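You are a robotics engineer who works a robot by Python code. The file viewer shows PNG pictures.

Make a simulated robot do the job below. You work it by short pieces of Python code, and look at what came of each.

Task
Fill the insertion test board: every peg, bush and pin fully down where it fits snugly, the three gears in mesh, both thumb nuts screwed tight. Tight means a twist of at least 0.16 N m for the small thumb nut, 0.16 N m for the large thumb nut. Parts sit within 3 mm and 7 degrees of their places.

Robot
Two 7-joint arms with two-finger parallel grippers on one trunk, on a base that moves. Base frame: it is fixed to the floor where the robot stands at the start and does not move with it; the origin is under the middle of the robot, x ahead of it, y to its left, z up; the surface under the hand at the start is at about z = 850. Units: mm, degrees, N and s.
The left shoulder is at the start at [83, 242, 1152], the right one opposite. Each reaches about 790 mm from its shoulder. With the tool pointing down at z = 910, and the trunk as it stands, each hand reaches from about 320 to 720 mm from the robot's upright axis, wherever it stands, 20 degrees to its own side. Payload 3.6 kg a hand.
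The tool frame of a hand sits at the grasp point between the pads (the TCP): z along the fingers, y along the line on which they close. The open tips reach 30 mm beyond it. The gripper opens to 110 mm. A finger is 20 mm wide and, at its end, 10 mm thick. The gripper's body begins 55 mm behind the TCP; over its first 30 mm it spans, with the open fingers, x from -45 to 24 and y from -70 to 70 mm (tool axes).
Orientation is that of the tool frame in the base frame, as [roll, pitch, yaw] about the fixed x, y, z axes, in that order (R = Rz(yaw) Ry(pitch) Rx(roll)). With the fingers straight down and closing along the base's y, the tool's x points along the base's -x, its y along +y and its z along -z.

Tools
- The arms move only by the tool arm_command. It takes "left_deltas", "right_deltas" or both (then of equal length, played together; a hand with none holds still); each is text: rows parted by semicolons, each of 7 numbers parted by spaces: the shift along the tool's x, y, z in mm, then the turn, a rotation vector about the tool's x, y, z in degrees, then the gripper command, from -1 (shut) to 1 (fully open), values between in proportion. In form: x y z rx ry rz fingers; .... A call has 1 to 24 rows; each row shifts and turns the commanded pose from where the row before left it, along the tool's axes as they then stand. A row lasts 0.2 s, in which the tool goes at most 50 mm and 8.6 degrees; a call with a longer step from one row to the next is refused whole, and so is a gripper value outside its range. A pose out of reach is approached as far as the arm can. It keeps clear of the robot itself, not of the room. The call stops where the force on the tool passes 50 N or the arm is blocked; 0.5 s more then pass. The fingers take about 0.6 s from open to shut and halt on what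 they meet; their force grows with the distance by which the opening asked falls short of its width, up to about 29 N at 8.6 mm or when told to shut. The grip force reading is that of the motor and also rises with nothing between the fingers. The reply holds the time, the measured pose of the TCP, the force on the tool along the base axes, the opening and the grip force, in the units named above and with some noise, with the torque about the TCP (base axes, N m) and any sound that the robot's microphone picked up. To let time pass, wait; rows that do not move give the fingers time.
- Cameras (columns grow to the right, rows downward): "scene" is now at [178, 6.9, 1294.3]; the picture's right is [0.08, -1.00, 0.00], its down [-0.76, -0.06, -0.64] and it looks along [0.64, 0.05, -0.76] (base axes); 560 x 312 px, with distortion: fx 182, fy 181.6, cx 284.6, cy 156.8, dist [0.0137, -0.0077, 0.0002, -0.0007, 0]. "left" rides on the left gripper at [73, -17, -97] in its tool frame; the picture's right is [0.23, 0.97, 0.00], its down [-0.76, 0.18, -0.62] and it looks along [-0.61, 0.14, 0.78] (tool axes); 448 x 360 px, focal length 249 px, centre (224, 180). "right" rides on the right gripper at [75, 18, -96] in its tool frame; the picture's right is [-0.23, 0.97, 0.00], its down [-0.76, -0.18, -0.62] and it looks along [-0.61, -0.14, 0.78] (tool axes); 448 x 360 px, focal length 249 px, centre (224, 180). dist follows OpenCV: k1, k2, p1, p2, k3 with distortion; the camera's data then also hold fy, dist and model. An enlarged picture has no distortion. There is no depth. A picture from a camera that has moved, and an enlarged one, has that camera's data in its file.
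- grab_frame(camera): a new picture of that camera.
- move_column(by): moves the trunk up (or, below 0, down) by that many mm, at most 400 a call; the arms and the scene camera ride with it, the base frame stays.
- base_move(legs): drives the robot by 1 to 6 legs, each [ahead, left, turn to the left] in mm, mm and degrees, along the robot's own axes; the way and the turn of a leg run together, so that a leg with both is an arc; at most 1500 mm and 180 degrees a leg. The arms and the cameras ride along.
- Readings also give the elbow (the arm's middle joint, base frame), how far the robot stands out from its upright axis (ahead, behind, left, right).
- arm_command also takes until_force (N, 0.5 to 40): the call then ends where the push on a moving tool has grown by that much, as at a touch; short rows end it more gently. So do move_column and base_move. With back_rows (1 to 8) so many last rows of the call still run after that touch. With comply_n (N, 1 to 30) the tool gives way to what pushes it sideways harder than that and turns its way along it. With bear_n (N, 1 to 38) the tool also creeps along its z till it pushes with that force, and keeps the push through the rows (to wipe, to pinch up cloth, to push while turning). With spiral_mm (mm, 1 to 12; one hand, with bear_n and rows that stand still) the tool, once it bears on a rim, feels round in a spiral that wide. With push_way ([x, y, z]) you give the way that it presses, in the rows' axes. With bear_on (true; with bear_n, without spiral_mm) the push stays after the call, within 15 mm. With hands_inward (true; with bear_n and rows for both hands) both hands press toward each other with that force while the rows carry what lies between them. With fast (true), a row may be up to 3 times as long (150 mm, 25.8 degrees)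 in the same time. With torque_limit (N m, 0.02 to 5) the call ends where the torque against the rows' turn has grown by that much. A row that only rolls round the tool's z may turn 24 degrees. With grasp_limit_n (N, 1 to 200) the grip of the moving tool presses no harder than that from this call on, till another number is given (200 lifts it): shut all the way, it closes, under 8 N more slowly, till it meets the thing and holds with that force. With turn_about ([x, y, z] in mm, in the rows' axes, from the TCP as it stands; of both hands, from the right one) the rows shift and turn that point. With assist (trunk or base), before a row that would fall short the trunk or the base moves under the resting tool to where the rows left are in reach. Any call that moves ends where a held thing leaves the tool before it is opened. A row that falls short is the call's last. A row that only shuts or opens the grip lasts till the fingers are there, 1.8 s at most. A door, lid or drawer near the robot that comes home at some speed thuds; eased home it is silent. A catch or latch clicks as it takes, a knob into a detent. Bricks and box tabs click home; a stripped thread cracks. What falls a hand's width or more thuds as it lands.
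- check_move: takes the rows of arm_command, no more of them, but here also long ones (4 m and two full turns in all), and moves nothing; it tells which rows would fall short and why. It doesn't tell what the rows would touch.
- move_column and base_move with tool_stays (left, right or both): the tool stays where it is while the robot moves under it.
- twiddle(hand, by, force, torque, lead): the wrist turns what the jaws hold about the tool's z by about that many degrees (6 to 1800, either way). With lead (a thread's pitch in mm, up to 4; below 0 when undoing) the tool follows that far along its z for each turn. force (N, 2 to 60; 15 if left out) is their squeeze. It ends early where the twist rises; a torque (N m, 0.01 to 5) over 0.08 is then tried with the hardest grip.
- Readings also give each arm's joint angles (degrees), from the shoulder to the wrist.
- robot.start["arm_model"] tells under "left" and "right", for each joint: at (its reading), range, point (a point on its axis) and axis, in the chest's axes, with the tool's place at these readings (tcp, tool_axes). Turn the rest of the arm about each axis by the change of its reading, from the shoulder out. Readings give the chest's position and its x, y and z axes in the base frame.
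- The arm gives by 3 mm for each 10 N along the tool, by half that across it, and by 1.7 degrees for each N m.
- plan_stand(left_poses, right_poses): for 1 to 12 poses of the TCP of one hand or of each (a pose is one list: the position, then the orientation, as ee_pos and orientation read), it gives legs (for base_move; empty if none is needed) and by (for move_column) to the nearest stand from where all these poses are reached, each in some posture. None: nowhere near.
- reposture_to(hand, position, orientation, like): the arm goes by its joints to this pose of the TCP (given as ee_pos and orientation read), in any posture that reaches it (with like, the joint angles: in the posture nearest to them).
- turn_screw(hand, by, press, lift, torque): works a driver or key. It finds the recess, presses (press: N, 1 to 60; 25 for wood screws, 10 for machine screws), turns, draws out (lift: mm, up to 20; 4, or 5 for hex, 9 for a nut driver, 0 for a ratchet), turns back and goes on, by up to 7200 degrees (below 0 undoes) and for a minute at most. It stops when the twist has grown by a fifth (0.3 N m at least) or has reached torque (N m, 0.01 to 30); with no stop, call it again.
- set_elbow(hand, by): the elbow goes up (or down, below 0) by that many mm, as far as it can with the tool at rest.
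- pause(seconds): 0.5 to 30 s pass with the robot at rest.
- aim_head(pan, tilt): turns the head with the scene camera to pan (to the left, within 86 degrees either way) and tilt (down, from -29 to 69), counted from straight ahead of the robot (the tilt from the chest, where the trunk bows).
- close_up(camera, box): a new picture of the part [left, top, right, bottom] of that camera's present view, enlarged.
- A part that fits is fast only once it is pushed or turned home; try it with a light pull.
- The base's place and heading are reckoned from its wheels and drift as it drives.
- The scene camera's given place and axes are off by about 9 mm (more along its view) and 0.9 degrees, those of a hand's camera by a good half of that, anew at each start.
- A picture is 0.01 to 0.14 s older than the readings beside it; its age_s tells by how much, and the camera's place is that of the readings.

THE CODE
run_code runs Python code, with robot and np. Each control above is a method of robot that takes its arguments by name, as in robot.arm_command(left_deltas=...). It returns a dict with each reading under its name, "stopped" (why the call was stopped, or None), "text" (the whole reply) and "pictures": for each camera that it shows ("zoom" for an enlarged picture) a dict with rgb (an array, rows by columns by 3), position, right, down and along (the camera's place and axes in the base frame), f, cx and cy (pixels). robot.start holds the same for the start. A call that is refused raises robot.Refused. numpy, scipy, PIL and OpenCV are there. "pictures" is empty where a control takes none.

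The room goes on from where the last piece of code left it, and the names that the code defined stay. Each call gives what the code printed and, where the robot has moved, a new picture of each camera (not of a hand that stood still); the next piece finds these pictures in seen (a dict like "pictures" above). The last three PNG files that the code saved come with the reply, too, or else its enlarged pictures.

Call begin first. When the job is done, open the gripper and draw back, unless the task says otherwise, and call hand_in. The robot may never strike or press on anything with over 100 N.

Request:
begin()

```text
The code runs in /workdir/runs/start0.
clock: 0.0
left_ee_pos: [466.2, 246.0, 1101.2]
left_orientation: [-179.9, 0.0, -180.0]
left_force: [-0.2, -0.6, 1.0]
left_moment: [0.0, 0.02, 0.04]
left_finger_gap: 110.1
left_finger_force: 0.0
left_joint angles: [120.3, 51.0, -89.8, 106.2, 151.7, -126.7, 102.0]
left_elbow: [286.7, 468.6, 1224.5]
right_ee_pos: [383.9, -148.5, 1181.5]
right_orientation: [180.0, -0.1, 179.9]
right_force: [0.3, 0.6, 0.5]
right_moment: [0.0, 0.01, -0.01]
right_finger_gap: 109.9
right_finger_force: 0.0
right_joint angles: [140.1, 39.0, -94.5, 112.3, -94.5, 120.2, -146.6]
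right_elbow: [286.0, -412.7, 1316.9]
trunk travel left (down, up): [-269.0, 495.0]
robot x, y, heading: [-4.7, -4.2, 0.1]
stands out: [521.0, 270.0, 531.0, 478.0]
chest position: [64.2, 1.1, 1155.0]
chest axes: [[0.9841, 0.0, -0.1777], [0.0, 1.0, 0.0], [0.1777, 0.0, 0.9841]]
head pan, tilt: [4.6, 49.9]
at 0 s; pictures: scene, right, left
```

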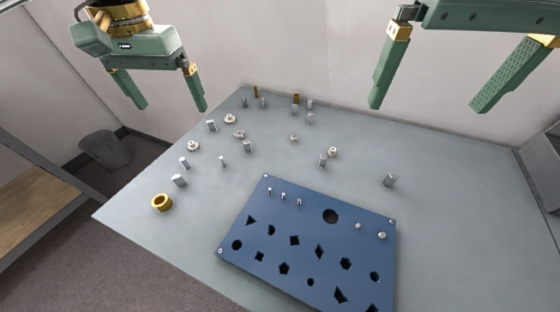

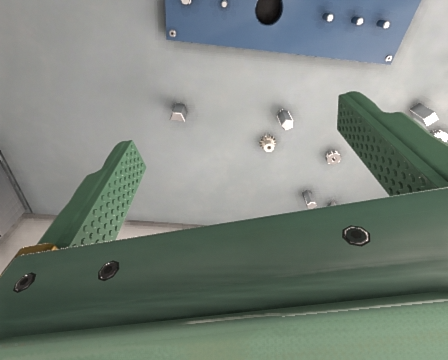

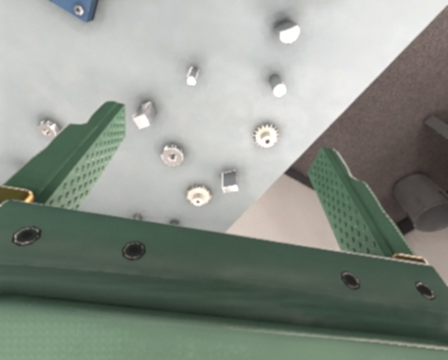

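```python
import json
from PIL import Image
s=robot.start
for k,v in s.items():
    if k=='pictures':
        for c,p in v.items():
            print(c,{a:(b if a!='rgb' else b.shape) for a,b in p.items()})
    elif k!='text': print(k,v)
r=robot.close_up(camera='scene',box=[140,70,350,200])
Image.fromarray(r['pictures']['zoom']['rgb']).save('z1.png')
print({a:(b if a!='rgb' else b.shape) for a,b in r['pictures']['zoom'].items()})
r=robot.close_up(camera='scene',box=[200,160,420,312])
Image.fromarray(r['pictures']['zoom']['rgb']).save('z2.png')
print(r['text'])
```

```text
stopped None
clock 0.0
left_ee_pos [466.2, 246.0, 1101.2]
left_orientation [-179.9, 0.0, -180.0]
left_force [-0.2, -0.6, 1.0]
left_moment [0.0, 0.02, 0.04]
left_finger_gap 110.1
left_finger_force 0.0
left_joint angles [120.3, 51.0, -89.8, 106.2, 151.7, -126.7, 102.0]
left_elbow [286.7, 468.6, 1224.5]
right_ee_pos [383.9, -148.5, 1181.5]
right_orientation [180.0, -0.1, 179.9]
right_force [0.3, 0.6, 0.5]
right_moment [0.0, 0.01, -0.01]
right_finger_gap 109.9
right_finger_force 0.0
right_joint angles [140.1, 39.0, -94.5, 112.3, -94.5, 120.2, -146.6]
right_elbow [286.0, -412.7, 1316.9]
trunk travel left (down, up) [-269.0, 495.0]
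robot x, y, heading [-4.7, -4.2, 0.1]
stands out [521.0, 270.0, 531.0, 478.0]
chest position [64.2, 1.1, 1155.0]
chest axes [[0.9841, 0.0, -0.1777], [0.0, 1.0, 0.0], [0.1777, 0.0, 0.9841]]
head pan, tilt [4.6, 49.9]
scene {'position': array([ 178. ,    6.9, 1294.3]), 'right': array([ 0.0808, -0.9967,  0.    ]), 'down': array([-0.7623, -0.0618, -0.6442]), 'along': array([ 0.6421,  0.0521, -0.7649]), 'f': 182.0, 'cx': 284.6, 'cy': 156.8, 'fy': 181.6, 'dist': array([ 0.0137, -0.0077,  0.0002, -0.0007,  0.    ]), 'model': 'radial', 'age_s': 0.112, 'rgb': (312, 560, 3)}
right {'position': array([ 310.5, -130.8, 1276.7]), 'right': array([ 0.2266,  0.9739, -0.0012]), 'down': array([ 0.7624, -0.1766,  0.6225]), 'along': array([ 0.6061, -0.142 , -0.7826]), 'f': 248.9, 'cx': 224.0, 'cy': 180.0, 'age_s': 0.082, 'rgb': (360, 448, 3)}
left {'position': array([ 391.7,  227.9, 1199.2]), 'right': array([-0.2262,  0.9741, -0.0015]), 'down': array([0.7606, 0.1776, 0.6245]), 'along': array([ 0.6085,  0.1402, -0.7811]), 'f': 248.9, 'cx': 224.0, 'cy': 180.0, 'age_s': 0.101, 'rgb': (360, 448, 3)}
arm_model {'left': {'at': [120.31, 50.98, -89.84, 106.24, 151.73, -126.74, 101.95], 'range': [[-66.0, 170.0], [-23.0, 147.0], [-147.0, 147.0], [2.0, 144.0], [-164.0, 164.0], [-164.0, 164.0], [-172.0, 172.0]], 'point': [[19.3, 173.6, 0.2], [19.3, 241.7, 0.2], [70.2, 314.4, 30.0], [208.4, 465.7, 110.9], [274.2, 406.6, 149.8], [370.3, 245.6, 206.6], [380.1, 245.6, 152.5]], 'axis': [[0.0, -1.0, 0.0], [-0.5051, 0.0, 0.863], [-0.5434, -0.7769, -0.3181], [0.507, -0.0017, -0.8619], [-0.4904, 0.8218, -0.2901], [-0.9227, 0.1786, 0.3417], [-0.1776, 0.0, 0.9841]], 'slides': [False, False, False, False, False, False, False], 'tcp': [404.0, 245.6, 19.6], 'tool_axes': [[-0.9841, -0.0008, -0.1776], [-0.0008, 1.0, -0.0002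], [0.1776, 0.0, -0.9841]]}, 'right': {'at': [140.06, 39.01, -94.48, 112.34, -94.45, 120.22, -146.55], 'range': [[-66.0, 170.0], [-23.0, 147.0], [-147.0, 147.0], [2.0, 144.0], [-164.0, 164.0], [-164.0, 164.0], [-172.0, 172.0]], 'point': [[19.3, -173.7, 0.2], [19.3, -241.8, 0.2], [66.0, -300.7, 56.0], [188.3, -415.6, 198.7], [228.9, -335.9, 235.5], [275.5, -148.7, 269.2], [285.3, -148.7, 215.1]], 'axis': [[0.0, -1.0, 0.0], [0.7671, 0.0, -0.6415], [0.4985, -0.6295, 0.5961], [-0.7332, 0.0607, 0.6773], [0.2383, 0.9558, 0.1723], [-0.3813, 0.7224, -0.5769], [0.1773, 0.0001, -0.9842]], 'slides': [False, False, False, False, False, False, False], 'tcp': [309.2, -148.7, 82.2], 'tool_axes': [[-0.9842, -0.0004, -0.1773], [-0.0004, 1.0, 0.0], [0.1773, 0.0001, -0.9842]]}}
{'position': array([ 178. ,    6.9, 1294.3]), 'right': array([ 0.0808, -0.9967,  0.    ]), 'down': array([-0.7623, -0.0618, -0.6442]), 'along': array([ 0.6421,  0.0521, -0.7649]), 'f': 436.9, 'cx': 373.8, 'cy': 208.0, 'age_s': 0.112, 'rgb': (312, 560, 3)}
2.06 times; it has an f, cx and cy of its own
at 0 s; pictures: z1.png, z2.png
```

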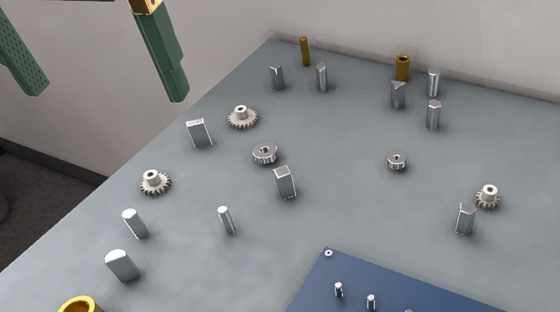

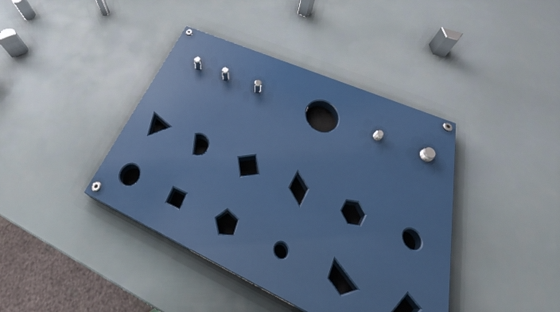

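```python
import cv2, time
from scipy.spatial.transform import Rotation as Rot
def ray(p,u,v):
    if 'dist' in p and p.get('dist') is not None:
        K=np.array([[p['f'],0,p['cx']],[0,p.get('fy',p['f']),p['cy']],[0,0,1.]])
        x,y=cv2.undistortPoints(np.array([[[u,v]]],float),K,np.array(p['dist']))[0,0]
    else:
        x=(u-p['cx'])/p['f']; y=(v-p['cy'])/p['f']
    d=x*np.array(p['right'])+y*np.array(p['down'])+np.array(p['along'])
    return d/np.linalg.norm(d)
def onz(p,u,v,z):
    d=ray(p,u,v); o=np.array(p['position']); return o+d*(z-o[2])/d[2]
def proj(p,X):
    X=np.atleast_2d(np.array(X,float))-np.array(p['position'])
    x=X@p['right']; y=X@p['down']; z=X@p['along']
    x=x/z;y=y/z
    if 'dist' in p:
        k1,k2,p1,p2,k3=p['dist']; r2=x*x+y*y
        f=1+k1*r2+k2*r2*r2+k3*r2**3
        x,y=x*f+2*p1*x*y+p2*(r2+2*x*x), y*f+p1*(r2+2*y*y)+2*p2*x*y
    return np.stack([x*p['f']+p['cx'],y*p.get('fy',p['f'])+p['cy']],1)
def zoom(cam,box):
    return robot.close_up(camera=cam,box=[float(b) for b in box])['pictures']['zoom']
def save(img,name,scale=1):
    if isinstance(img,dict): img=img['rgb']
    if scale!=1: img=cv2.resize(img,None,fx=scale,fy=scale,interpolation=cv2.INTER_CUBIC)
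    Image.fromarray(img).save(name)
zs=[zoom('scene',b) for b in [[225,80,325,135],[170,110,270,165],[145,155,245,215],[280,125,400,192]]]
m=np.vstack([np.hstack([zs[0]['rgb'],zs[1]['rgb']]),np.hstack([zs[2]['rgb'],zs[3]['rgb']])])
save(m,'m1.png')
p=robot.start['pictures']['scene']
for n,(u,v) in dict(c1=(265,176),c2=(394,221),c3=(219,251),tl=(244,86),tb=(92,216),tr=(513,148)).items(): print(n,onz(p,u,v,850).round(0),onz(p,u,v,870).round(0))
```

```text
c1 [473.  88. 850.] [460.  85. 870.]
c2 [ 367. -247.  850.] [ 359. -236.  870.]
c3 [267. 160. 850.] [263. 153. 870.]
tl [973. 264. 850.] [937. 253. 870.]
tb [320. 499. 850.] [313. 477. 870.]
tr [ 651. -718.  850.] [ 630. -685.  870.]
at 0 s; pictures: m1.png
```

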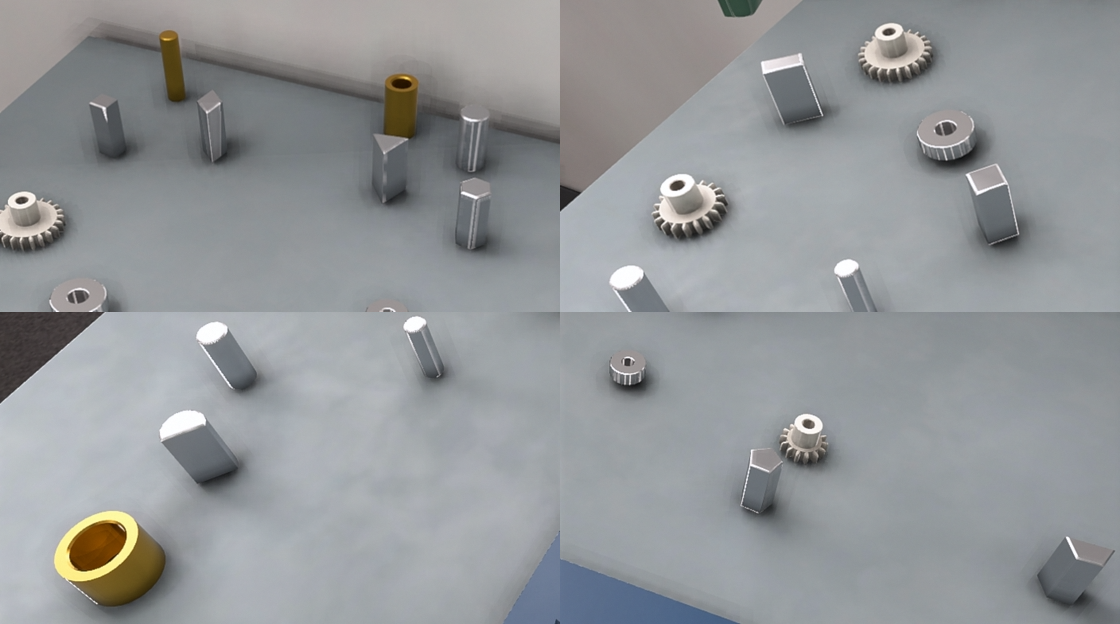

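```python
r=robot.aim_head(pan=-30,tilt=60); a=r['pictures']['scene'] if r['pictures'] else robot.grab_frame(camera='scene')['pictures']['scene']
print(r['text'])
r=robot.aim_head(pan=0,tilt=69); b=r['pictures']['scene'] if r['pictures'] else robot.grab_frame(camera='scene')['pictures']['scene']
save(a,'a.png',2); save(b,'b.png',2)
```

```text
clock: 1.4
left_ee_pos: [466.2, 246.0, 1101.2]
left_orientation: [-179.9, 0.0, -180.0]
left_force: [0.2, 0.0, -0.4]
left_moment: [-0.04, -0.02, 0.03]
left_finger_gap: 110.1
left_finger_force: 0.1
left_joint angles: [120.3, 51.0, -89.8, 106.2, 151.7, -126.7, 102.0]
left_elbow: [286.7, 468.6, 1224.5]
right_ee_pos: [383.9, -148.5, 1181.5]
right_orientation: [180.0, -0.1, 179.9]
right_force: [-0.2, 1.4, 0.2]
right_moment: [0.01, -0.02, 0.01]
right_finger_gap: 109.9
right_finger_force: 0.1
right_joint angles: [140.1, 39.0, -94.5, 112.3, -94.5, 120.2, -146.6]
right_elbow: [286.0, -412.7, 1316.9]
trunk travel left (down, up): [-269.0, 495.0]
robot x, y, heading: [-4.7, -4.2, 0.1]
stands out: [521.0, 270.0, 531.0, 478.0]
chest position: [64.2, 1.1, 1155.0]
chest axes: [[0.9841, 0.0, -0.1777], [0.0, 1.0, 0.0], [0.1777, 0.0, 0.9841]]
head pan, tilt: [-30.0, 59.9]
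at 3 s; pictures: scene, a.png, b.png
```

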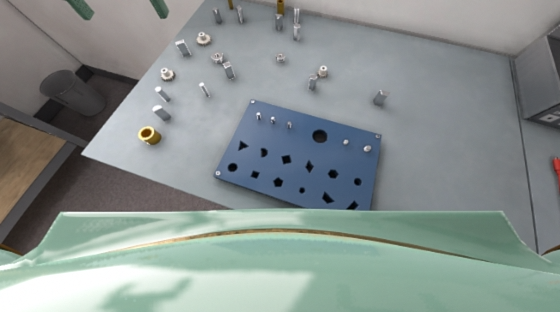

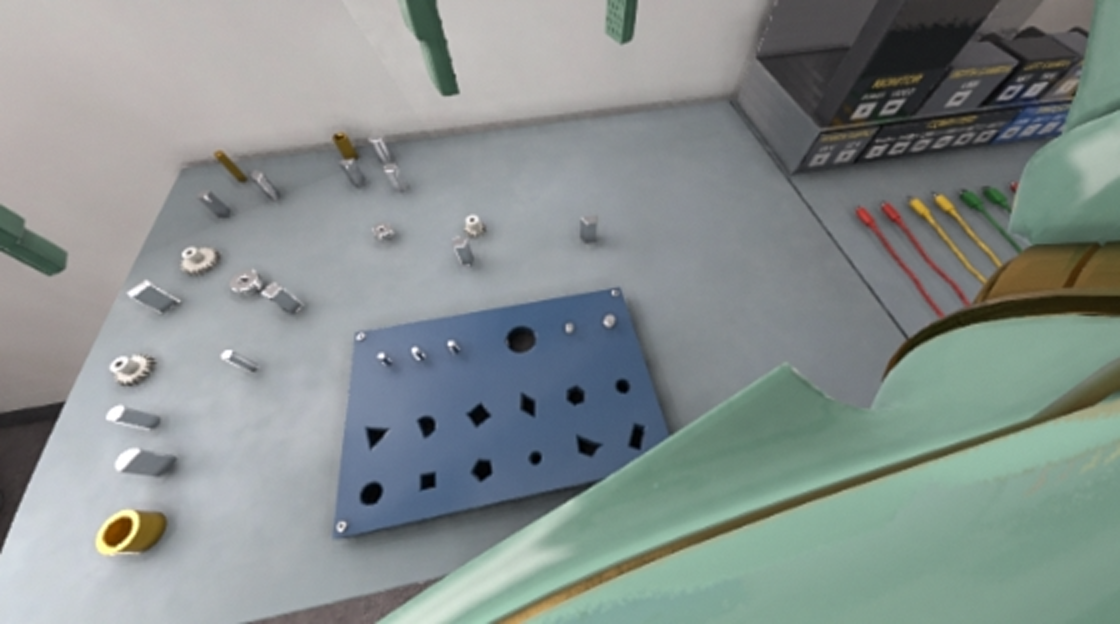

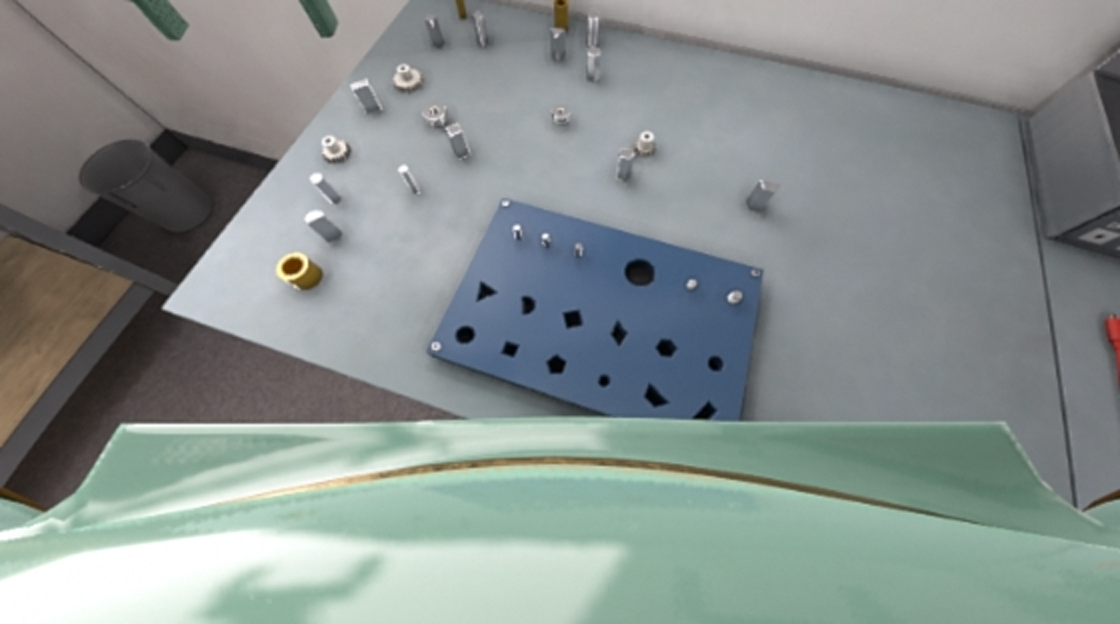

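```python
def head(pan,tilt):
    r=robot.aim_head(pan=pan,tilt=tilt)
    return r['pictures']['scene'] if r['pictures'] else robot.grab_frame(camera='scene')['pictures']['scene']
t=time.time()
a=head(86,35); b=head(-86,35); c=head(45,60); d=head(-17,30)
print(time.time()-t)
save(np.vstack([np.hstack([a['rgb'],b['rgb']]),np.hstack([c['rgb'],d['rgb']])]),'a.png')
```

```text
8.824479818344116
at 12 s; pictures: scene, a.png
```

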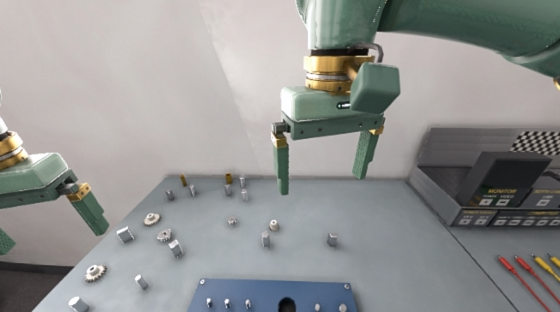

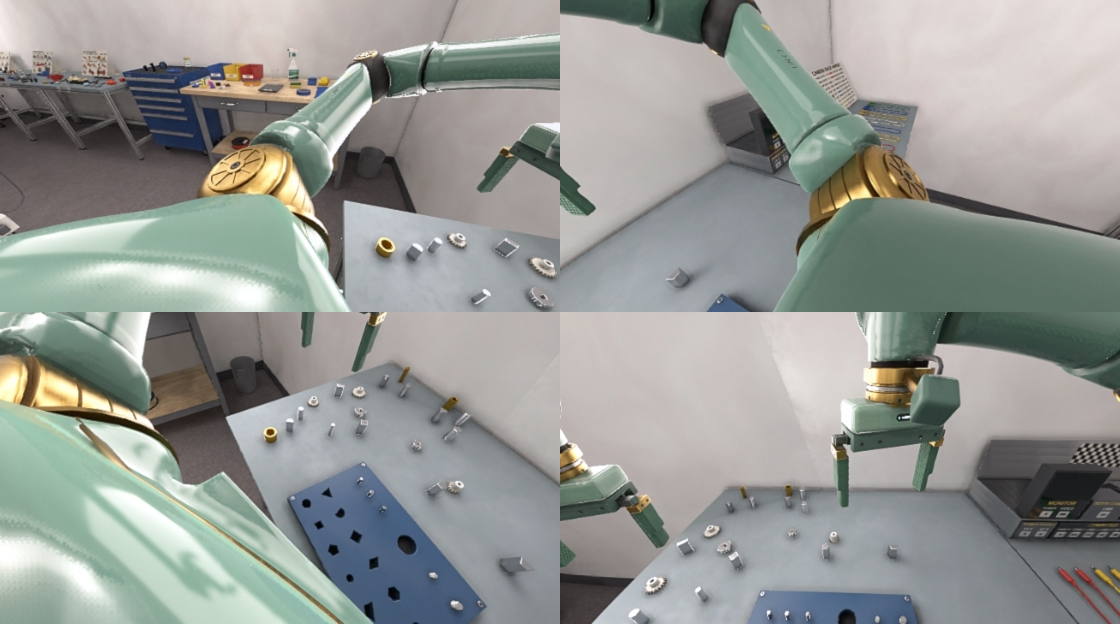

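```python
def brief(r,h='right'):
    print('t',r['clock'],'stop',r['stopped'],h,'pos',r[h+'_ee_pos'],'ori',r[h+'_orientation'],'F',r[h+'_force'],'M',r[h+'_moment'],'gap',r[h+'_finger_gap'],'gf',r[h+'_finger_force'],'base',r['robot x, y, heading'])
t=time.time()
r=robot.base_move(legs=[[-150,50,0],[0,0,-17.5]])
brief(r); print(r['text'])
r=robot.base_move(legs=[[0,235,0]])
brief(r); print(time.time()-t)
a=head(-10,50)
```

```text
t 14.6 stop None right pos [167.9, -205.2, 1180.2] ori [180.0, -0.1, 162.9] F [-0.9, -0.2, 0.3] M [0.02, 0.03, 0.0] gap 109.9 gf 0.1 base [-153.3, 52.6, -17.3]
clock: 14.6
left_ee_pos: [362.1, 147.1, 1103.1]
left_orientation: [-179.9, -0.1, 162.8]
left_force: [0.1, 0.1, 0.1]
left_moment: [0.02, -0.01, -0.01]
left_finger_gap: 110.1
left_finger_force: 0.1
left_joint angles: [120.3, 50.9, -89.9, 106.2, 151.7, -126.7, 101.9]
left_elbow: [257.5, 412.4, 1226.7]
right_ee_pos: [167.9, -205.2, 1180.2]
right_orientation: [180.0, -0.1, 162.9]
right_force: [-0.9, -0.2, 0.3]
right_moment: [0.02, 0.03, 0.0]
right_finger_gap: 109.9
right_finger_force: 0.1
right_joint angles: [140.0, 39.0, -94.5, 112.3, -94.4, 120.2, -146.5]
right_elbow: [-7.0, -432.2, 1318.2]
trunk travel left (down, up): [-269.0, 495.0]
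robot x, y, heading: [-153.3, 52.6, -17.3]
stands out: [521.0, 312.0, 530.0, 478.0]
chest position: [-94.5, 31.6, 1154.8]
chest axes: [[0.9403, -0.2904, -0.1774], [0.2951, 0.9555, 0.0003], [0.1694, -0.0526, 0.9841]]
head pan, tilt: [-17.0, 29.9]
t 16.6 stop None right pos [235.8, 17.8, 1180.5] ori [179.9, -0.1, 162.8] F [0.0, -0.9, -0.8] M [0.03, -0.03, 0.0] gap 109.9 gf 0.0 base [-87.5, 279.5, -17.2]
2.129880428314209
at 18 s; pictures: scene, right, left
```

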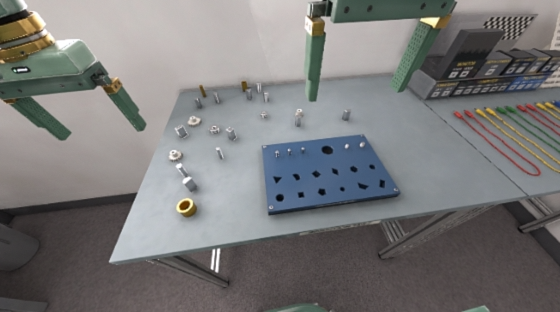

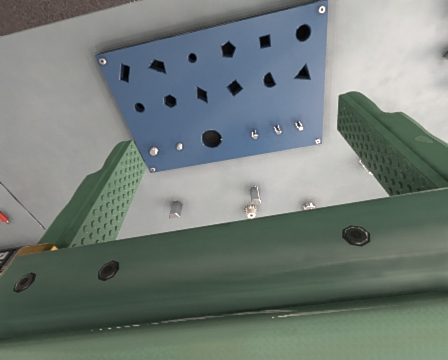

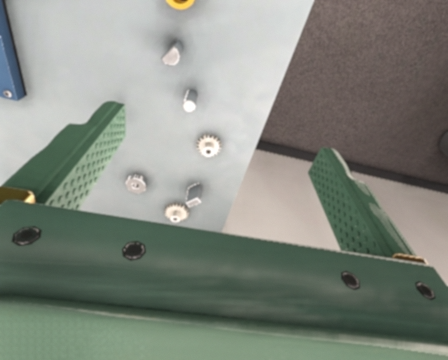

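```python
LAST={'r':r}
def R_of(o): return Rot.from_euler('xyz',o,degrees=True).as_matrix()
def eul(R): return Rot.from_matrix(R).as_euler('xyz',degrees=True)
def state():
    return LAST['r']
def upd(r):
    if 'right_ee_pos' in r: LAST['r']=r
    return r
def pose(h='right',r=None):
    r=r or LAST['r']; return np.array(r[h+'_ee_pos'],float),R_of(r[h+'_orientation'])
GR={'right':1.0,'left':1.0}
def rows_to(p0,R0,p1,R1,g,smm=40,sdeg=8):
    rv=Rot.from_matrix(R0.T@R1).as_rotvec(degrees=True)
    n=int(max(1,np.ceil(np.linalg.norm(p1-p0)/smm),np.ceil(np.linalg.norm(rv)/sdeg)))
    rows=[];R=R0
    for i in range(n):
        d=R.T@((p1-p0)/n); rows.append(list(d)+list(rv/n)+[g]); R=R@Rot.from_rotvec(rv/n,degrees=True).as_matrix()
    return rows
def fmt(rows): return '; '.join(' '.join('%.4f'%x for x in row) for row in rows)
def cmd(h,rows,**kw):
    GR[h]=rows[-1][6]
    return upd(robot.arm_command(**{h+'_deltas':fmt(rows)},**kw))
def goto(p1,R1=None,h='right',g=None,smm=40,sdeg=8,**kw):
    p0,R0=pose(h)
    if R1 is None: R1=R0
    if g is None: g=GR[h]
    rows=rows_to(p0,R0,np.array(p1,float),R1,g,smm,sdeg)
    for i in range(0,len(rows),24):
        r=cmd(h,rows[i:i+24],**kw)
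        if r['stopped']: print('STOPPED',r['stopped']); break
    return r
def Rz(a): return Rot.from_euler('z',a,degrees=True).as_matrix()
def Rx(a): return Rot.from_euler('x',a,degrees=True).as_matrix()
def Ry(a): return Rot.from_euler('y',a,degrees=True).as_matrix()
R0=R_of([180,0,180])
def down(yaw): return Rz(yaw)@R0
t=time.time()
g=robot.grab_frame(camera='right'); print(time.time()-t, g.keys()); print(g['text'])
t=time.time()
z1=robot.close_up(camera='right',box=[90,0,340,200]); print(time.time()-t,z1.keys()); z1=z1['pictures']['zoom']
z2=zoom('right',[240,10,340,90])
print({a:(b if a!='rgb' else b.shape) for a,b in z2.items()})
save(np.hstack([z1['rgb'],z2['rgb']]),'a.png',1.5)
```

```text
0.49062085151672363 dict_keys(['stopped', 'text', 'taken', 'pictures'])
taken
0.341655969619751 dict_keys(['stopped', 'text', '1.79 times; it has an f, cx and cy of its own', 'pictures'])
{'position': array([ 171.1,   60. , 1275.6]), 'right': array([5.052e-01, 8.630e-01, 5.000e-04]), 'down': array([ 0.6755, -0.3958,  0.6221]), 'along': array([ 0.5371, -0.314 , -0.783 ]), 'f': 1115.0, 'cx': -71.7, 'cy': 762.4, 'age_s': 0.091, 'rgb': (360, 448, 3)}
at 18 s; pictures: a.png
```

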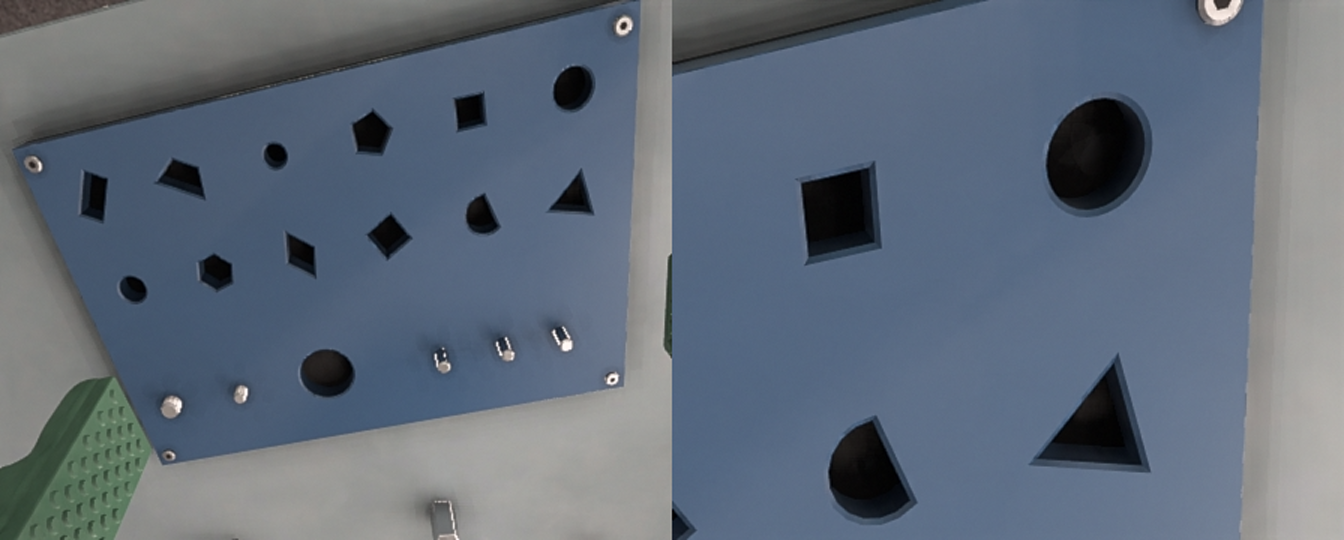

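```python
import pickle
def hires(cam='right',k=3,box=(0,0,448,240)):
    # tile enlarged pictures into one picture, k times enlarged
    W,H=(448,360) if cam!='scene' else (560,312)
    tw,th=W/k,H/k
    nx=int(np.ceil((box[2]-box[0])/tw-1e-6)); ny=int(np.ceil((box[3]-box[1])/th-1e-6))
    x0=min(max(box[0],0),W-nx*tw); y0=min(max(box[1],0),H-ny*th)
    out=None
    for j in range(ny):
        for i in range(nx):
            z=zoom(cam,[x0+i*tw,y0+j*th,x0+(i+1)*tw,y0+(j+1)*th])
            if out is None:
                out=dict(z); out['rgb']=np.zeros((ny*H,nx*W,3),np.uint8); out['meta']=[]
            out['meta'].append((z['f'],z['cx']+i*W,z['cy']+j*H,tuple(z['position'])))
            out['rgb'][j*H:(j+1)*H,i*W:(i+1)*W]=z['rgb']
    return out
p=seen['right']; pe,Re=pose('right')
CN={'right':np.array([75,18,-96.]),'left':np.array([73,-17,-97.])}
def camR(p): return np.stack([p['right'],p['down'],p['along']],1)
RCN=Re.T@camR(robot.grab_frame(camera='right')['pictures']['right'])
print(RCN.round(3))
def look_pose(target,dist,R,uv=(224,100)):
    d=np.array([(uv[0]-224)/248.9,(uv[1]-180)/248.9,1]); d/=np.linalg.norm(d)
    c=np.array(target)-dist*(R@RCN@d)
    return c-R@CN['right']
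def chk(p1,R1,h='right'):
    p0,R0_=pose(h)
    rv=Rot.from_matrix(R0_.T@R1).as_rotvec(degrees=True)
    row=list(R0_.T@(np.array(p1)-p0))+list(rv)+[GR[h]]
    return robot.check_move(**{h+'_deltas':fmt([row])})
BC=np.array([311,-44,870.])
R=down(-17.3+13)@Ry(15)
P=look_pose(BC,300,R); print(P, R[:,2], R@RCN[:,2])
R=down(-17.3+13)@Ry(-15)
P=look_pose(BC,300,R); print(P, R[:,2], R@RCN[:,2])
c=chk(P,R); print(c)
```

```text
[[-0.227 -0.761 -0.607]
 [ 0.974 -0.177 -0.142]
 [ 0.001 -0.624  0.782]]
[ 331.58663896  -39.10350259 1055.62490818] [-0.2580905   0.01940592 -0.96592583] [ 0.37252163 -0.17090943 -0.91223846]
[ 236.3419064   -31.94201517 1040.83666465] [ 0.2580905  -0.01940592 -0.96592583] [ 0.77601709 -0.2012484  -0.59787788]
{'stopped': None, 'text': 'every row is in reach', 'every row is in reach': '', 'pictures': {}}
at 18 s; pictures: scene
```

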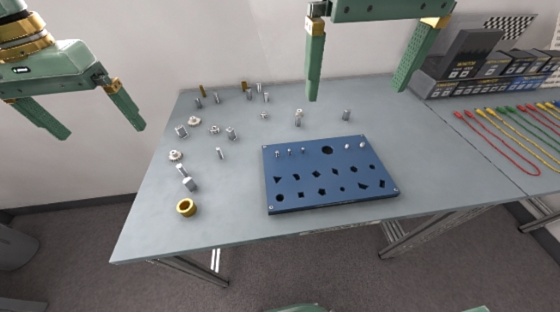

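```python
VIEWS=[]
def view(P,R,k=3,box=(0,0,448,240),store=True):
    r=goto(P,R)
    r=upd(robot.pause(seconds=0.5))
    v=hires('right',k,box); v['ee']=pose('right'); v['cmd']=(np.array(P),R); v['q']=r['right_joint angles']; v['r']={a:b for a,b in r.items() if a not in('pictures','text')}
    if store: VIEWS.append(v)
    return v
t=time.time()
R=down(-17.3+13)@Ry(15)
v=view(look_pose(BC,320,R),R)
print(time.time()-t); brief(LAST['r']); print(v['cmd'][0],eul(R)); print(v['meta']); print(v['q'])
save(v,'a.png')
```

```text
4.109033584594727
t 20.2 stop None right pos [311.9, -23.5, 1094.0] ori [-179.5, -12.0, 172.7] F [-0.4, 0.7, 0.1] M [0.0, -0.01, -0.02] gap 109.9 gf 0.0 base [-87.6, 279.2, -17.2]
[ 329.88480089  -37.34252573 1075.47592257] [180.  -15.  175.7]
[(746.6, 672.0, 540.0, (np.float64(262.7), np.float64(0.7), np.float64(1203.0))), (746.3, 672.0, 539.8, (np.float64(262.7), np.float64(0.7), np.float64(1203.0))), (746.6, 672.0, 540.0, (np.float64(262.7), np.float64(0.7), np.float64(1203.0))), (746.6, 672.0, 540.0, (np.float64(262.7), np.float64(0.7), np.float64(1203.0))), (746.3, 672.0, 540.0, (np.float64(262.7), np.float64(0.7), np.float64(1203.0))), (746.6, 672.0, 540.0, (np.float64(262.7), np.float64(0.7), np.float64(1203.0)))]
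[132.1, 32.0, -111.3, 94.3, -93.6, 115.3, -172.2]
at 20 s; pictures: scene, right, a.png
```

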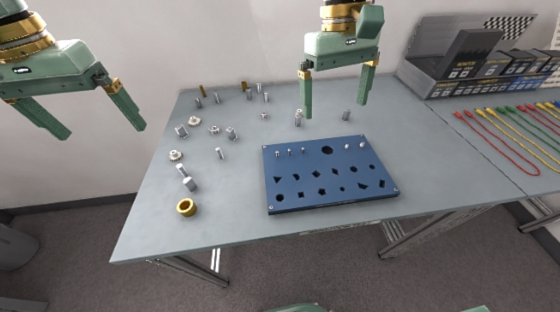

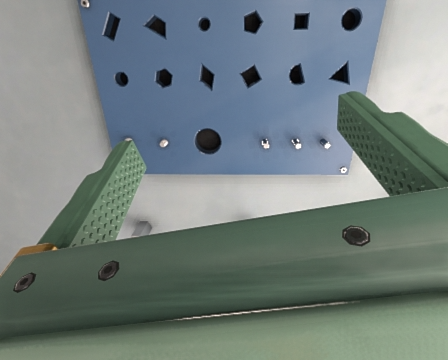

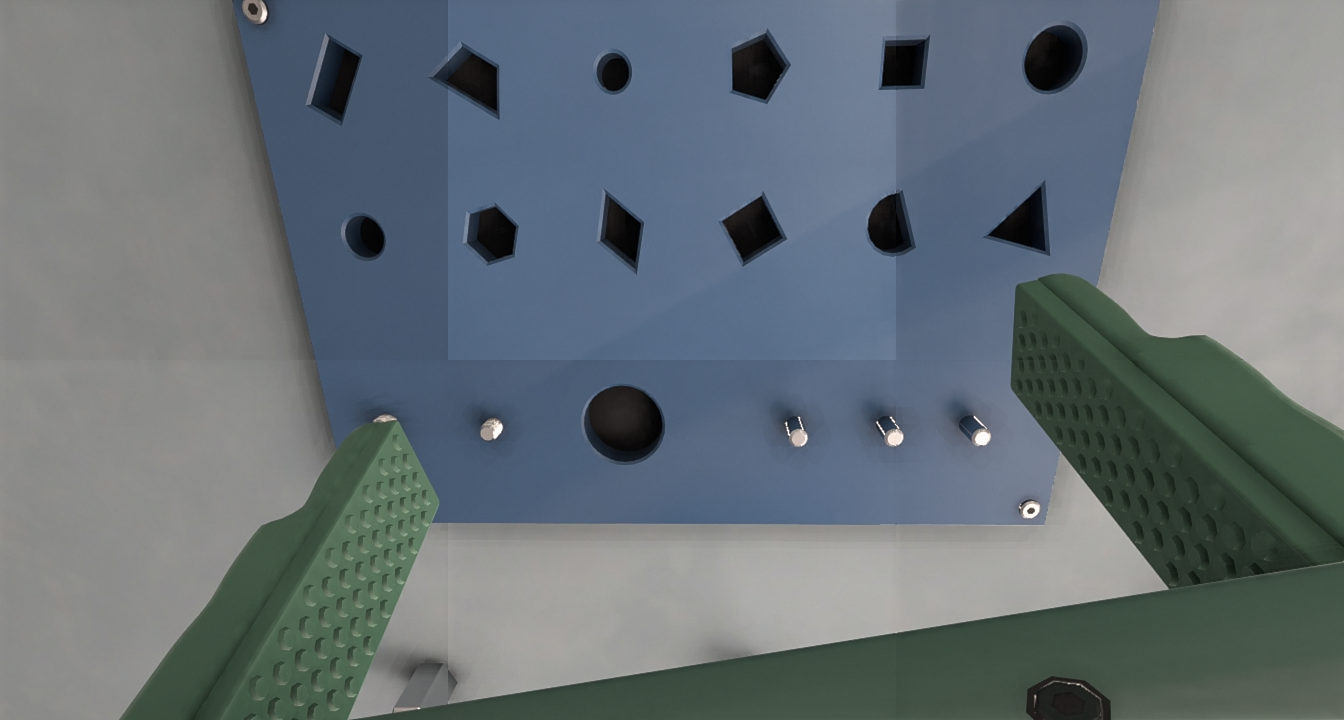

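```python
from scipy.optimize import least_squares
AM=robot.start['arm_model']
def fk_chest(q,h='right',allpts=False):
    m=AM[h]; T=np.eye(4); pts=[]
    for i in range(7):
        a=np.array(m['axis'][i]); a=a/np.linalg.norm(a); c=np.array(m['point'][i])
        pts.append(T[:3,:3]@c+T[:3,3])
        Ri=Rot.from_rotvec(a*np.radians(q[i]-m['at'][i])).as_matrix()
        Ti=np.eye(4); Ti[:3,:3]=Ri; Ti[:3,3]=c-Ri@c; T=T@Ti
    Rt=Rot.from_matrix(np.array(m['tool_axes']).T).as_matrix()
    p=T[:3,:3]@np.array(m['tcp'])+T[:3,3]
    if allpts: return p,T[:3,:3]@Rt,np.array(pts)
    return p,T[:3,:3]@Rt
def chest(r=None):
    r=r or LAST['r']; return np.array(r['chest position']),Rot.from_matrix(np.array(r['chest axes']).T).as_matrix()
def fk(q,h='right',r=None):
    c,Rc=chest(r); p,R=fk_chest(q,h); return c+Rc@p,Rc@R
def ik(P,R,q0,h='right',ch=None,w=0.02):
    c,Rc=ch or chest(); Pc=Rc.T@(np.array(P)-c); RC=Rc.T@R
    rg=np.array(AM[h]['range']); q0=np.clip(np.array(q0,float),rg[:,0]+1,rg[:,1]-1)
    def f(q):
        p,Rr=fk_chest(q,h); return np.r_[p-Pc,Rot.from_matrix(RC.T@Rr).as_rotvec(degrees=True)*3,w*(q-q0)]
    s=least_squares(f,q0,bounds=(rg[:,0],rg[:,1]))
    return s.x,np.linalg.norm(s.fun[:6])
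r=LAST['r']; p,R=fk(r['right_joint angles']); print(p,eul(R),r['right_ee_pos'],r['right_orientation'])
pe,Re=pose(); print('cam-derived',v['position']-Re@CN['right'])
np.set_printoptions(precision=2,suppress=True,linewidth=200)
for name,q0 in (('A',[110,40,-100,95,-110,120,-130]),('B',[110,40,-100,95,0,-120,0]),('C',[110,40,-100,95,100,-120,30])):
  print(name)
  for yaw in (-120,-90,-60,-30,0,30,60,90,120):
    q,e=ik([311,-44,900],down(-17.3+yaw),q0,w=0.05); print(yaw,q.round(0),round(e,1))
```

```text
[ 311.78918057  -24.22317599 1094.64966936] [-179.48877534  -11.95126424  172.71911081] [311.9, -23.5, 1094.0] [-179.5, -12.0, 172.7]
cam-derived [ 313.30832191  -24.77407018 1093.66167414]
A
-120 [  84.   43.  -81.  108. -138.  112.  -32.] 0.1
-90 [  89.   43.  -87.  108. -133.  106.  -59.] 0.1
-60 [  93.   43.  -93.  108. -129.  102.  -86.] 0.1
-30 [  97.   43.  -97.  108. -125.   98. -114.] 0.1
0 [ 100.   43. -101.  108. -122.   95. -143.] 0.0
30 [ 103.   42. -105.  108. -120.   92. -171.] 0.0
60 [ 133.   24. -147.  116.  -97.   48. -172.] 27.6
90 [ 133.   24. -147.  124. -122.   47. -172.] 63.5
120 [ 131.   22. -147.  129. -142.   49. -172.] 104.9
B
-120 [  81.   43.  -78.  108.  115. -115. -138.] 0.2
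-90 [  32.  -23.    5.  113.   43. -164.  147.] 44.7
-60 [  32.  -23.    5.  113.   43. -164.  117.] 44.7
-30 [ 105.   42. -108.  108.  115.  -89.  122.] 0.2
0 [ 102.   42. -104.  108.  115.  -92.   93.] 0.1
30 [ 100.   43. -101.  108.  115.  -95.   64.] 0.1
60 [ 97.  43. -98. 108. 115. -98.  35.] 0.1
90 [  95.   43.  -95.  108.  115. -100.    6.] 0.1
120 [  92.   43.  -92.  108.  114. -103.  -23.] 0.1
C
-120 [  73.   41.  -67.  108.  116. -125. -134.] 0.2
-90 [ 124.   33. -133.  108.  120.  -66.  172.] 0.3
-60 [ 108.   41. -112.  108.  116.  -86.  151.] 0.2
-30 [ 105.   42. -107.  108.  115.  -90.  122.] 0.1
0 [ 102.   42. -103.  108.  115.  -93.   94.] 0.1
30 [  99.   43. -100.  108.  115.  -96.   65.] 0.0
60 [ 96.  43. -96. 108. 115. -99.  36.] 0.0
90 [  93.   43.  -92.  108.  115. -102.    7.] 0.0
120 [  90.   43.  -88.  108.  115. -106.  -22.] 0.1
at 20 s; pictures: none, as the robot has not moved
```

```python
TH=-17.3
plan=[(0,0,0,330),(-30,10,0,300),(-60,0,0,300),(-90,10,0,320),(-120,5,0,300),(-60,-15,10,330),(-30,-10,-15,320),(0,-15,10,330),(-10,5,15,300),(-10,0,0,260),(-45,20,0,280)]
t=time.time()
for yaw,ry,rx,dist in plan:
    R=down(TH+yaw)@Ry(ry)@Rx(rx); P=look_pose(BC,dist,R)
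    c=chk(P,R)
    if 'every row is in reach' not in c['text']:
        print(yaw,ry,rx,P,c['text']); continue
    if P[2]<975: print('low',P); continue
    v=view(P,R); pe,Re=v['ee']
    print(yaw,ry,rx,'cmd',P,'ee',pe-P,'cam',v['position']-Re@CN['right']-P,'fk',fk(v['q'])[0]-P,'rot',Rot.from_matrix(Re@R.T).as_rotvec(degrees=True),Rot.from_matrix(camR(v)@RCN.T@R.T).as_rotvec(degrees=True),v['q'])
print(time.time()-t)
pickle.dump(VIEWS,open('views.pkl','wb'))
ims=[cv2.resize(v['rgb'],(448,240),interpolation=cv2.INTER_AREA) for v in VIEWS]
while len(ims)%3: ims.append(np.zeros_like(ims[0]))
save(np.vstack([np.hstack(ims[i:i+3]) for i in range(0,len(ims),3)]),'a.png')
```

```text
0 0 0 cmd [ 276.47  -23.96 1082.57] ee [-0.37 -0.84  1.93] cam [ 0.97 -2.8   1.51] fk [-0.79 -2.14  1.41] rot [ 0.32  0.01 -0.  ] [ 0.45 -0.02  0.  ] [132.8, 43.1, -106.7, 113.6, -98.8, 104.7, -146.6]
-30 10 0 cmd [ 318.37  -42.51 1056.68] ee [ 0.53 -3.19 -1.48] cam [ 1.04 -2.78 -0.85] fk [-0.26 -3.49 -0.85] rot [-0.27  0.15  0.35] [-0.3  -0.05  0.24] [125.0, 39.7, -107.7, 97.8, -95.4, 106.1, -129.7]
-60 0 0 cmd [ 310.99  -14.72 1054.52] ee [-0.39  1.22 -0.22] cam [1.18 1.04 0.27] fk [1.24 1.38 0.31] rot [ 0.38 -0.33 -0.3 ] [ 0.39 -0.33 -0.28] [126.8, 37.7, -106.2, 107.6, -101.3, 101.4, -85.0]
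-90 10 0 cmd [ 318.58  -46.73 1076.29] ee [-1.28 -0.67  1.81] cam [0.11 0.56 1.58] fk [0.07 0.31 2.27] rot [-0.45  0.24 -0.18] [-0.46  0.24 -0.16] [125.3, 45.6, -101.9, 104.1, -97.7, 101.2, -64.4]
-120 5 0 cmd [ 324.45  -40.33 1056.31] ee [2.15 1.93 1.09] cam [1.61 2.44 0.51] fk [2.39 0.29 1.28] rot [ 0.28 -0.15  0.11] [ 0.1  -0.23  0.06] [123.3, 42.7, -102.3, 105.7, -104.2, 100.8, -30.1]
-60 -15 10 cmd [ 335.44   55.18 1060.65] ee [ 0.56 -1.58 -2.05] cam [ 0.88 -0.86 -1.27] fk [-0.13 -1.62 -1.75] rot [ 0.2   0.04 -0.  ] [ 0.21 -0.04  0.14] [130.5, 13.3, -112.1, 93.9, -102.4, 113.6, -84.6]
-30 -10 -15 cmd [ 231.01  -23.4  1059.21] ee [-0.41  1.    2.49] cam [-0.53  0.7   1.14] fk [0.2  0.13 2.05] rot [-0.21  0.08 -0.13] [-0.13 -0.1  -0.07] [133.5, 57.9, -105.2, 137.7, -109.3, 89.7, -98.5]
0 -15 10 cmd [ 237.33   26.76 1060.65] ee [-0.83 -2.06  0.15] cam [-0.36 -3.13 -0.16] fk [-1.58 -1.62  0.28] rot [ 0.12  0.07 -0.07] [ 0.31 -0.01 -0.01] [138.4, 32.9, -109.6, 132.2, -108.9, 98.9, -116.1]
-10 5 15 cmd [ 324.14    9.95 1048.39] ee [-1.34  0.25 -0.59] cam [-0.72  2.06 -0.68] fk [-1.91  0.67  0.5 ] rot [ 0.27 -0.14  0.07] [ 0.31 -0.18  0.05] [130.8, 20.8, -116.8, 95.7, -96.3, 109.0, -141.7]
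-10 0 0 cmd [ 299.34  -34.41 1017.12] ee [ 1.46  1.01 -2.32] cam [ 0.35  0.93 -3.15] fk [-0.23  0.43 -1.3 ] rot [-0.18  0.09  0.4 ] [-0.16  0.19  0.31] [127.0, 40.5, -114.1, 111.4, -100.9, 93.1, -133.3]
-45 20 0 cmd [ 332.15  -73.96 1033.23] ee [-0.55 -0.64  3.57] cam [-0.5  -0.97  1.04] fk [-1.47 -0.97  2.91] rot [-0.31 -0.06 -0.17] [-0.29 -0.08 -0.28] [121.7, 42.1, -111.4, 88.8, -86.2, 102.7, -125.7]
33.896889209747314
at 40 s; pictures: scene, right, a.png
```

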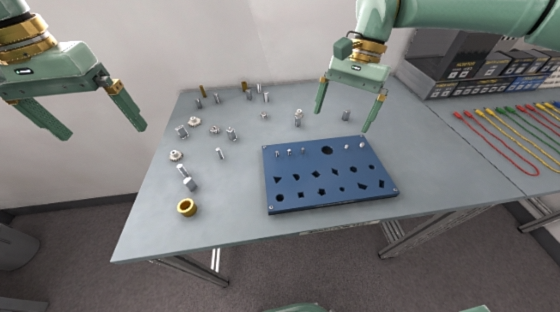

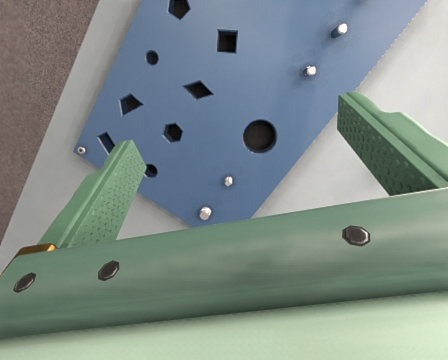

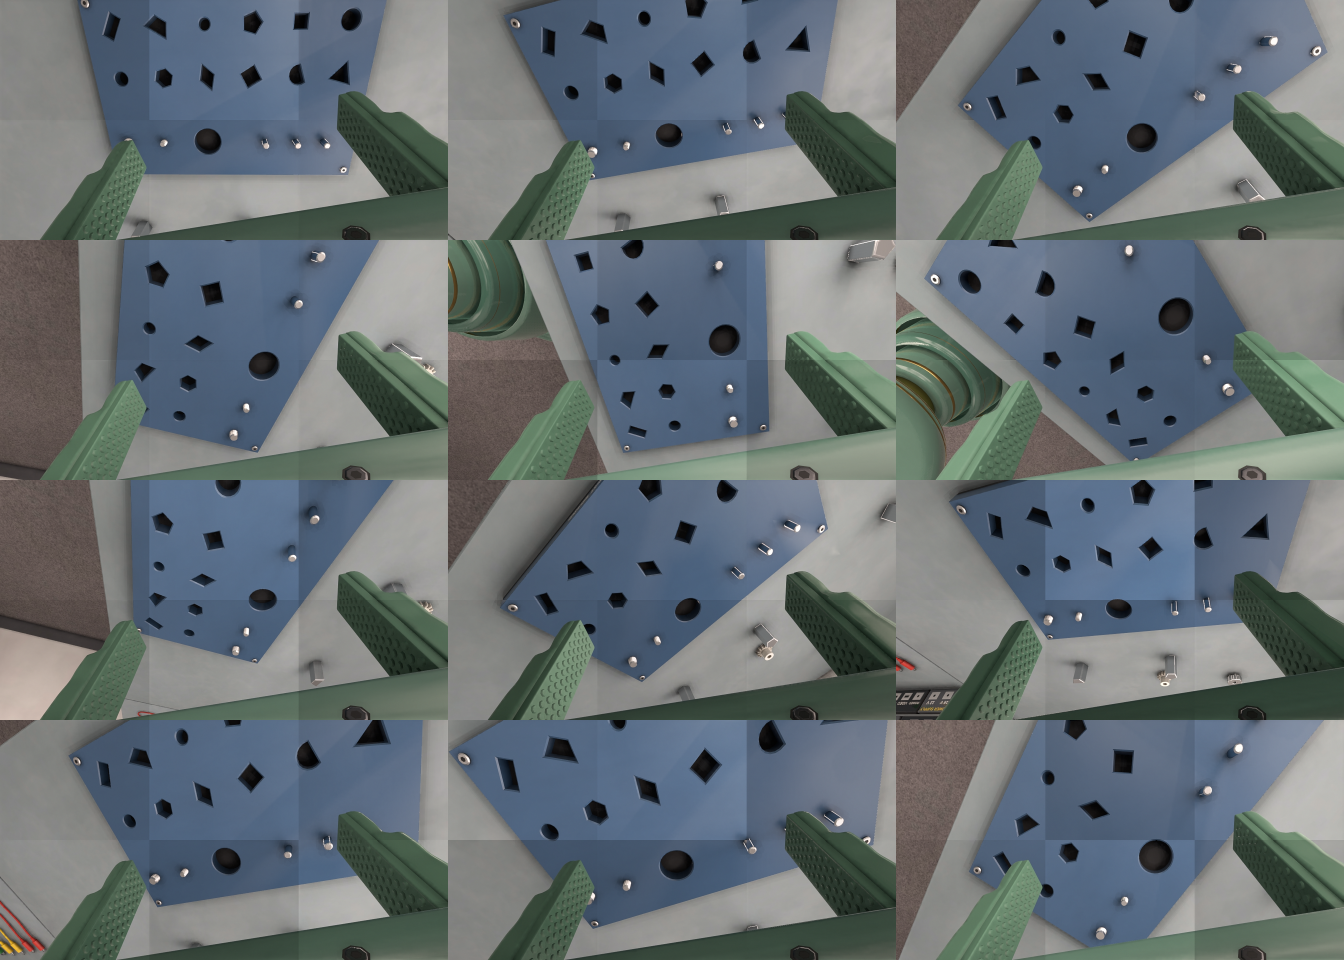

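```python
def detile(v):
    im=v['rgb'].astype(np.float32).copy(); H,W=360,448
    ny,nx=im.shape[0]//H,im.shape[1]//W
    if nx*ny==1: return im
    A=[];b=[]
    def add(i,j,a1,a2):
        m=(a1>25)&(a2>25)&(a1<235)&(a2<235)
        if m.sum()<20: return
        row=np.zeros(nx*ny); row[i]=1; row[j]=-1; A.append(row); b.append(np.median(np.log(a2[m]/a1[m])))
    g=im.mean(2)
    for j in range(ny):
        for i in range(nx):
            if i+1<nx: add(j*nx+i,j*nx+i+1,g[j*H:(j+1)*H,(i+1)*W-2:(i+1)*W].mean(1),g[j*H:(j+1)*H,(i+1)*W:(i+1)*W+2].mean(1))
            if j+1<ny: add(j*nx+i,(j+1)*nx+i,g[(j+1)*H-2:(j+1)*H,i*W:(i+1)*W].mean(0),g[(j+1)*H:(j+1)*H+2,i*W:(i+1)*W].mean(0))
    A.append(np.ones(nx*ny)); b.append(0)
    s=np.exp(np.linalg.lstsq(np.array(A),np.array(b),rcond=None)[0])
    for j in range(ny):
        for i in range(nx): im[j*H:(j+1)*H,i*W:(i+1)*W]*=s[j*nx+i]
    return np.clip(im,0,255)
def blobs(v):
    im=detile(v); s=v['f']/746.6
    B=im[...,2]; k=int(151*s)|1
    blue=((im[...,2]>im[...,0]*1.2+5)&(im[...,2]>im[...,1]*1.08)&(B>50)).astype(np.uint8)
    small=cv2.resize(B,None,fx=.25,fy=.25,interpolation=cv2.INTER_AREA)
    bg=cv2.resize(cv2.medianBlur(small.astype(np.uint8),(k//4)|1),(B.shape[1],B.shape[0])).astype(np.float32)
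    m=(B<0.72*bg).astype(np.uint8)
    n,lab,st,ce=cv2.connectedComponentsWithStats(m)
    out=[]
    for i in range(1,n):
        x,y,w,h,a=st[i]
        if a<250*s*s or a>25000*s*s or x<3 or y<3 or x+w>B.shape[1]-3 or y+h>B.shape[0]-3: continue
        mi=(lab==i).astype(np.uint8); ring=cv2.dilate(mi,np.ones((13,13)))-cv2.dilate(mi,np.ones((5,5)))
        if blue[ring>0].mean()<0.97 or np.percentile(B[mi>0],20)>45: continue
        cs,_=cv2.findContours(mi,cv2.RETR_EXTERNAL,cv2.CHAIN_APPROX_NONE); M=cv2.moments(cv2.convexHull(cs[0]))
        out.append((M['m10']/M['m00']+.5,M['m01']/M['m00']+.5,a))
    return out
for v in VIEWS: v['blobs']=blobs(v)
print([len(v['blobs']) for v in VIEWS])
names=['rect','trap','rs','pent','sqs','rl','oval','hex','rhom','sql','D','tri','bore']
px=[(335,78),(470,80),(613,71),(757,67),(903,62),(1054,57),(363,237),(490,234),(621,231),(753,229),(890,223),(1025,224),(623,424)]
H0=np.array([onz(VIEWS[0],u,w,870) for u,w in px])
obs=[]
for vi,v in enumerate(VIEWS):
    for b in v['blobs']:
        X=onz(v,b[0],b[1],870); d=np.linalg.norm(H0-X,axis=1)
        if d.min()<24: obs.append((vi,int(d.argmin()),b[0],b[1]))
print(len(obs))
def orth(R): return Rot.from_matrix(R).as_matrix()
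def corr(v,x):
    Rc=orth(camR(v)); o=dict(f=v['f'],cx=v['cx'],cy=v['cy'])
    o['position']=np.array(v['position'])+Rc@x[:3]; Rn=Rc@Rot.from_rotvec(x[3:6],degrees=True).as_matrix()
    o['right'],o['down'],o['along']=Rn.T
    if 'rgb' in v: o['rgb']=v['rgb']
    return o
def res(x):
    Hh=np.c_[x[7:].reshape(-1,2),np.full(13,x[6])]; cs=[corr(v,x[:6]) for v in VIEWS]
    return np.concatenate([proj(cs[vi],Hh[hi])[0]-(u,w) for vi,hi,u,w in obs])
s=least_squares(res,np.r_[np.zeros(6),870,H0[:,:2].ravel()],loss='soft_l1')
print(s.x[:7],np.sqrt(np.mean(s.fun**2)))
X0=s.x[:6]; ZB=s.x[6]; HC=s.x[7:].reshape(-1,2)
f=s.fun.reshape(-1,2); vi=np.array([o[0] for o in obs])
for i in range(len(VIEWS)): print(i,f[vi==i].mean(0),f[vi==i].std(0))
d=HC[5]-HC[0]+HC[11]-HC[6]; th=np.degrees(np.arctan2(d[1],d[0]))-90; print(th)
print((HC-HC[:12].mean(0))@Rz(th)[:2,:2],HC[:12].mean(0))
```

```text
[12, 10, 6, 7, 9, 11, 8, 7, 10, 5, 4, 5]
94
[ -4.01   9.57  15.85   1.3    0.39  -1.31 870.15] 1.7228488717978376
0 [0.08 0.63] [0.62 0.85]
1 [-0.45 -1.57] [0.53 0.53]
2 [-1.01 -2.6 ] [0.19 0.42]
3 [-0.07 -2.64] [0.26 1.04]
4 [-0.68  0.49] [0.59 0.48]
5 [ 1.38 -0.22] [0.81 0.65]
6 [-3.04 -0.3 ] [1.11 0.79]
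7 [0.44 2.07] [0.43 0.52]
8 [ 2.61 -0.08] [1.   0.61]
9 [-2.56  2.97] [1.38 0.76]
10 [0.28 3.76] [0.6  0.54]
11 [0.47 0.55] [0.21 0.38]
-17.485171975852552
[[ -27.62 -133.15]
 [ -26.72  -80.32]
 [ -27.19  -26.64]
 [ -27.5    26.28]
 [ -27.74   79.65]
 [ -27.7   132.83]
 [  27.56 -132.43]
 [  27.71  -79.33]
 [  27.28  -26.47]
 [  27.4    26.64]
 [  26.87   80.74]
 [  27.64  132.21]
 [ 107.52  -28.92]] [262.61 -18.92]
at 40 s; pictures: none, as the robot has not moved
```

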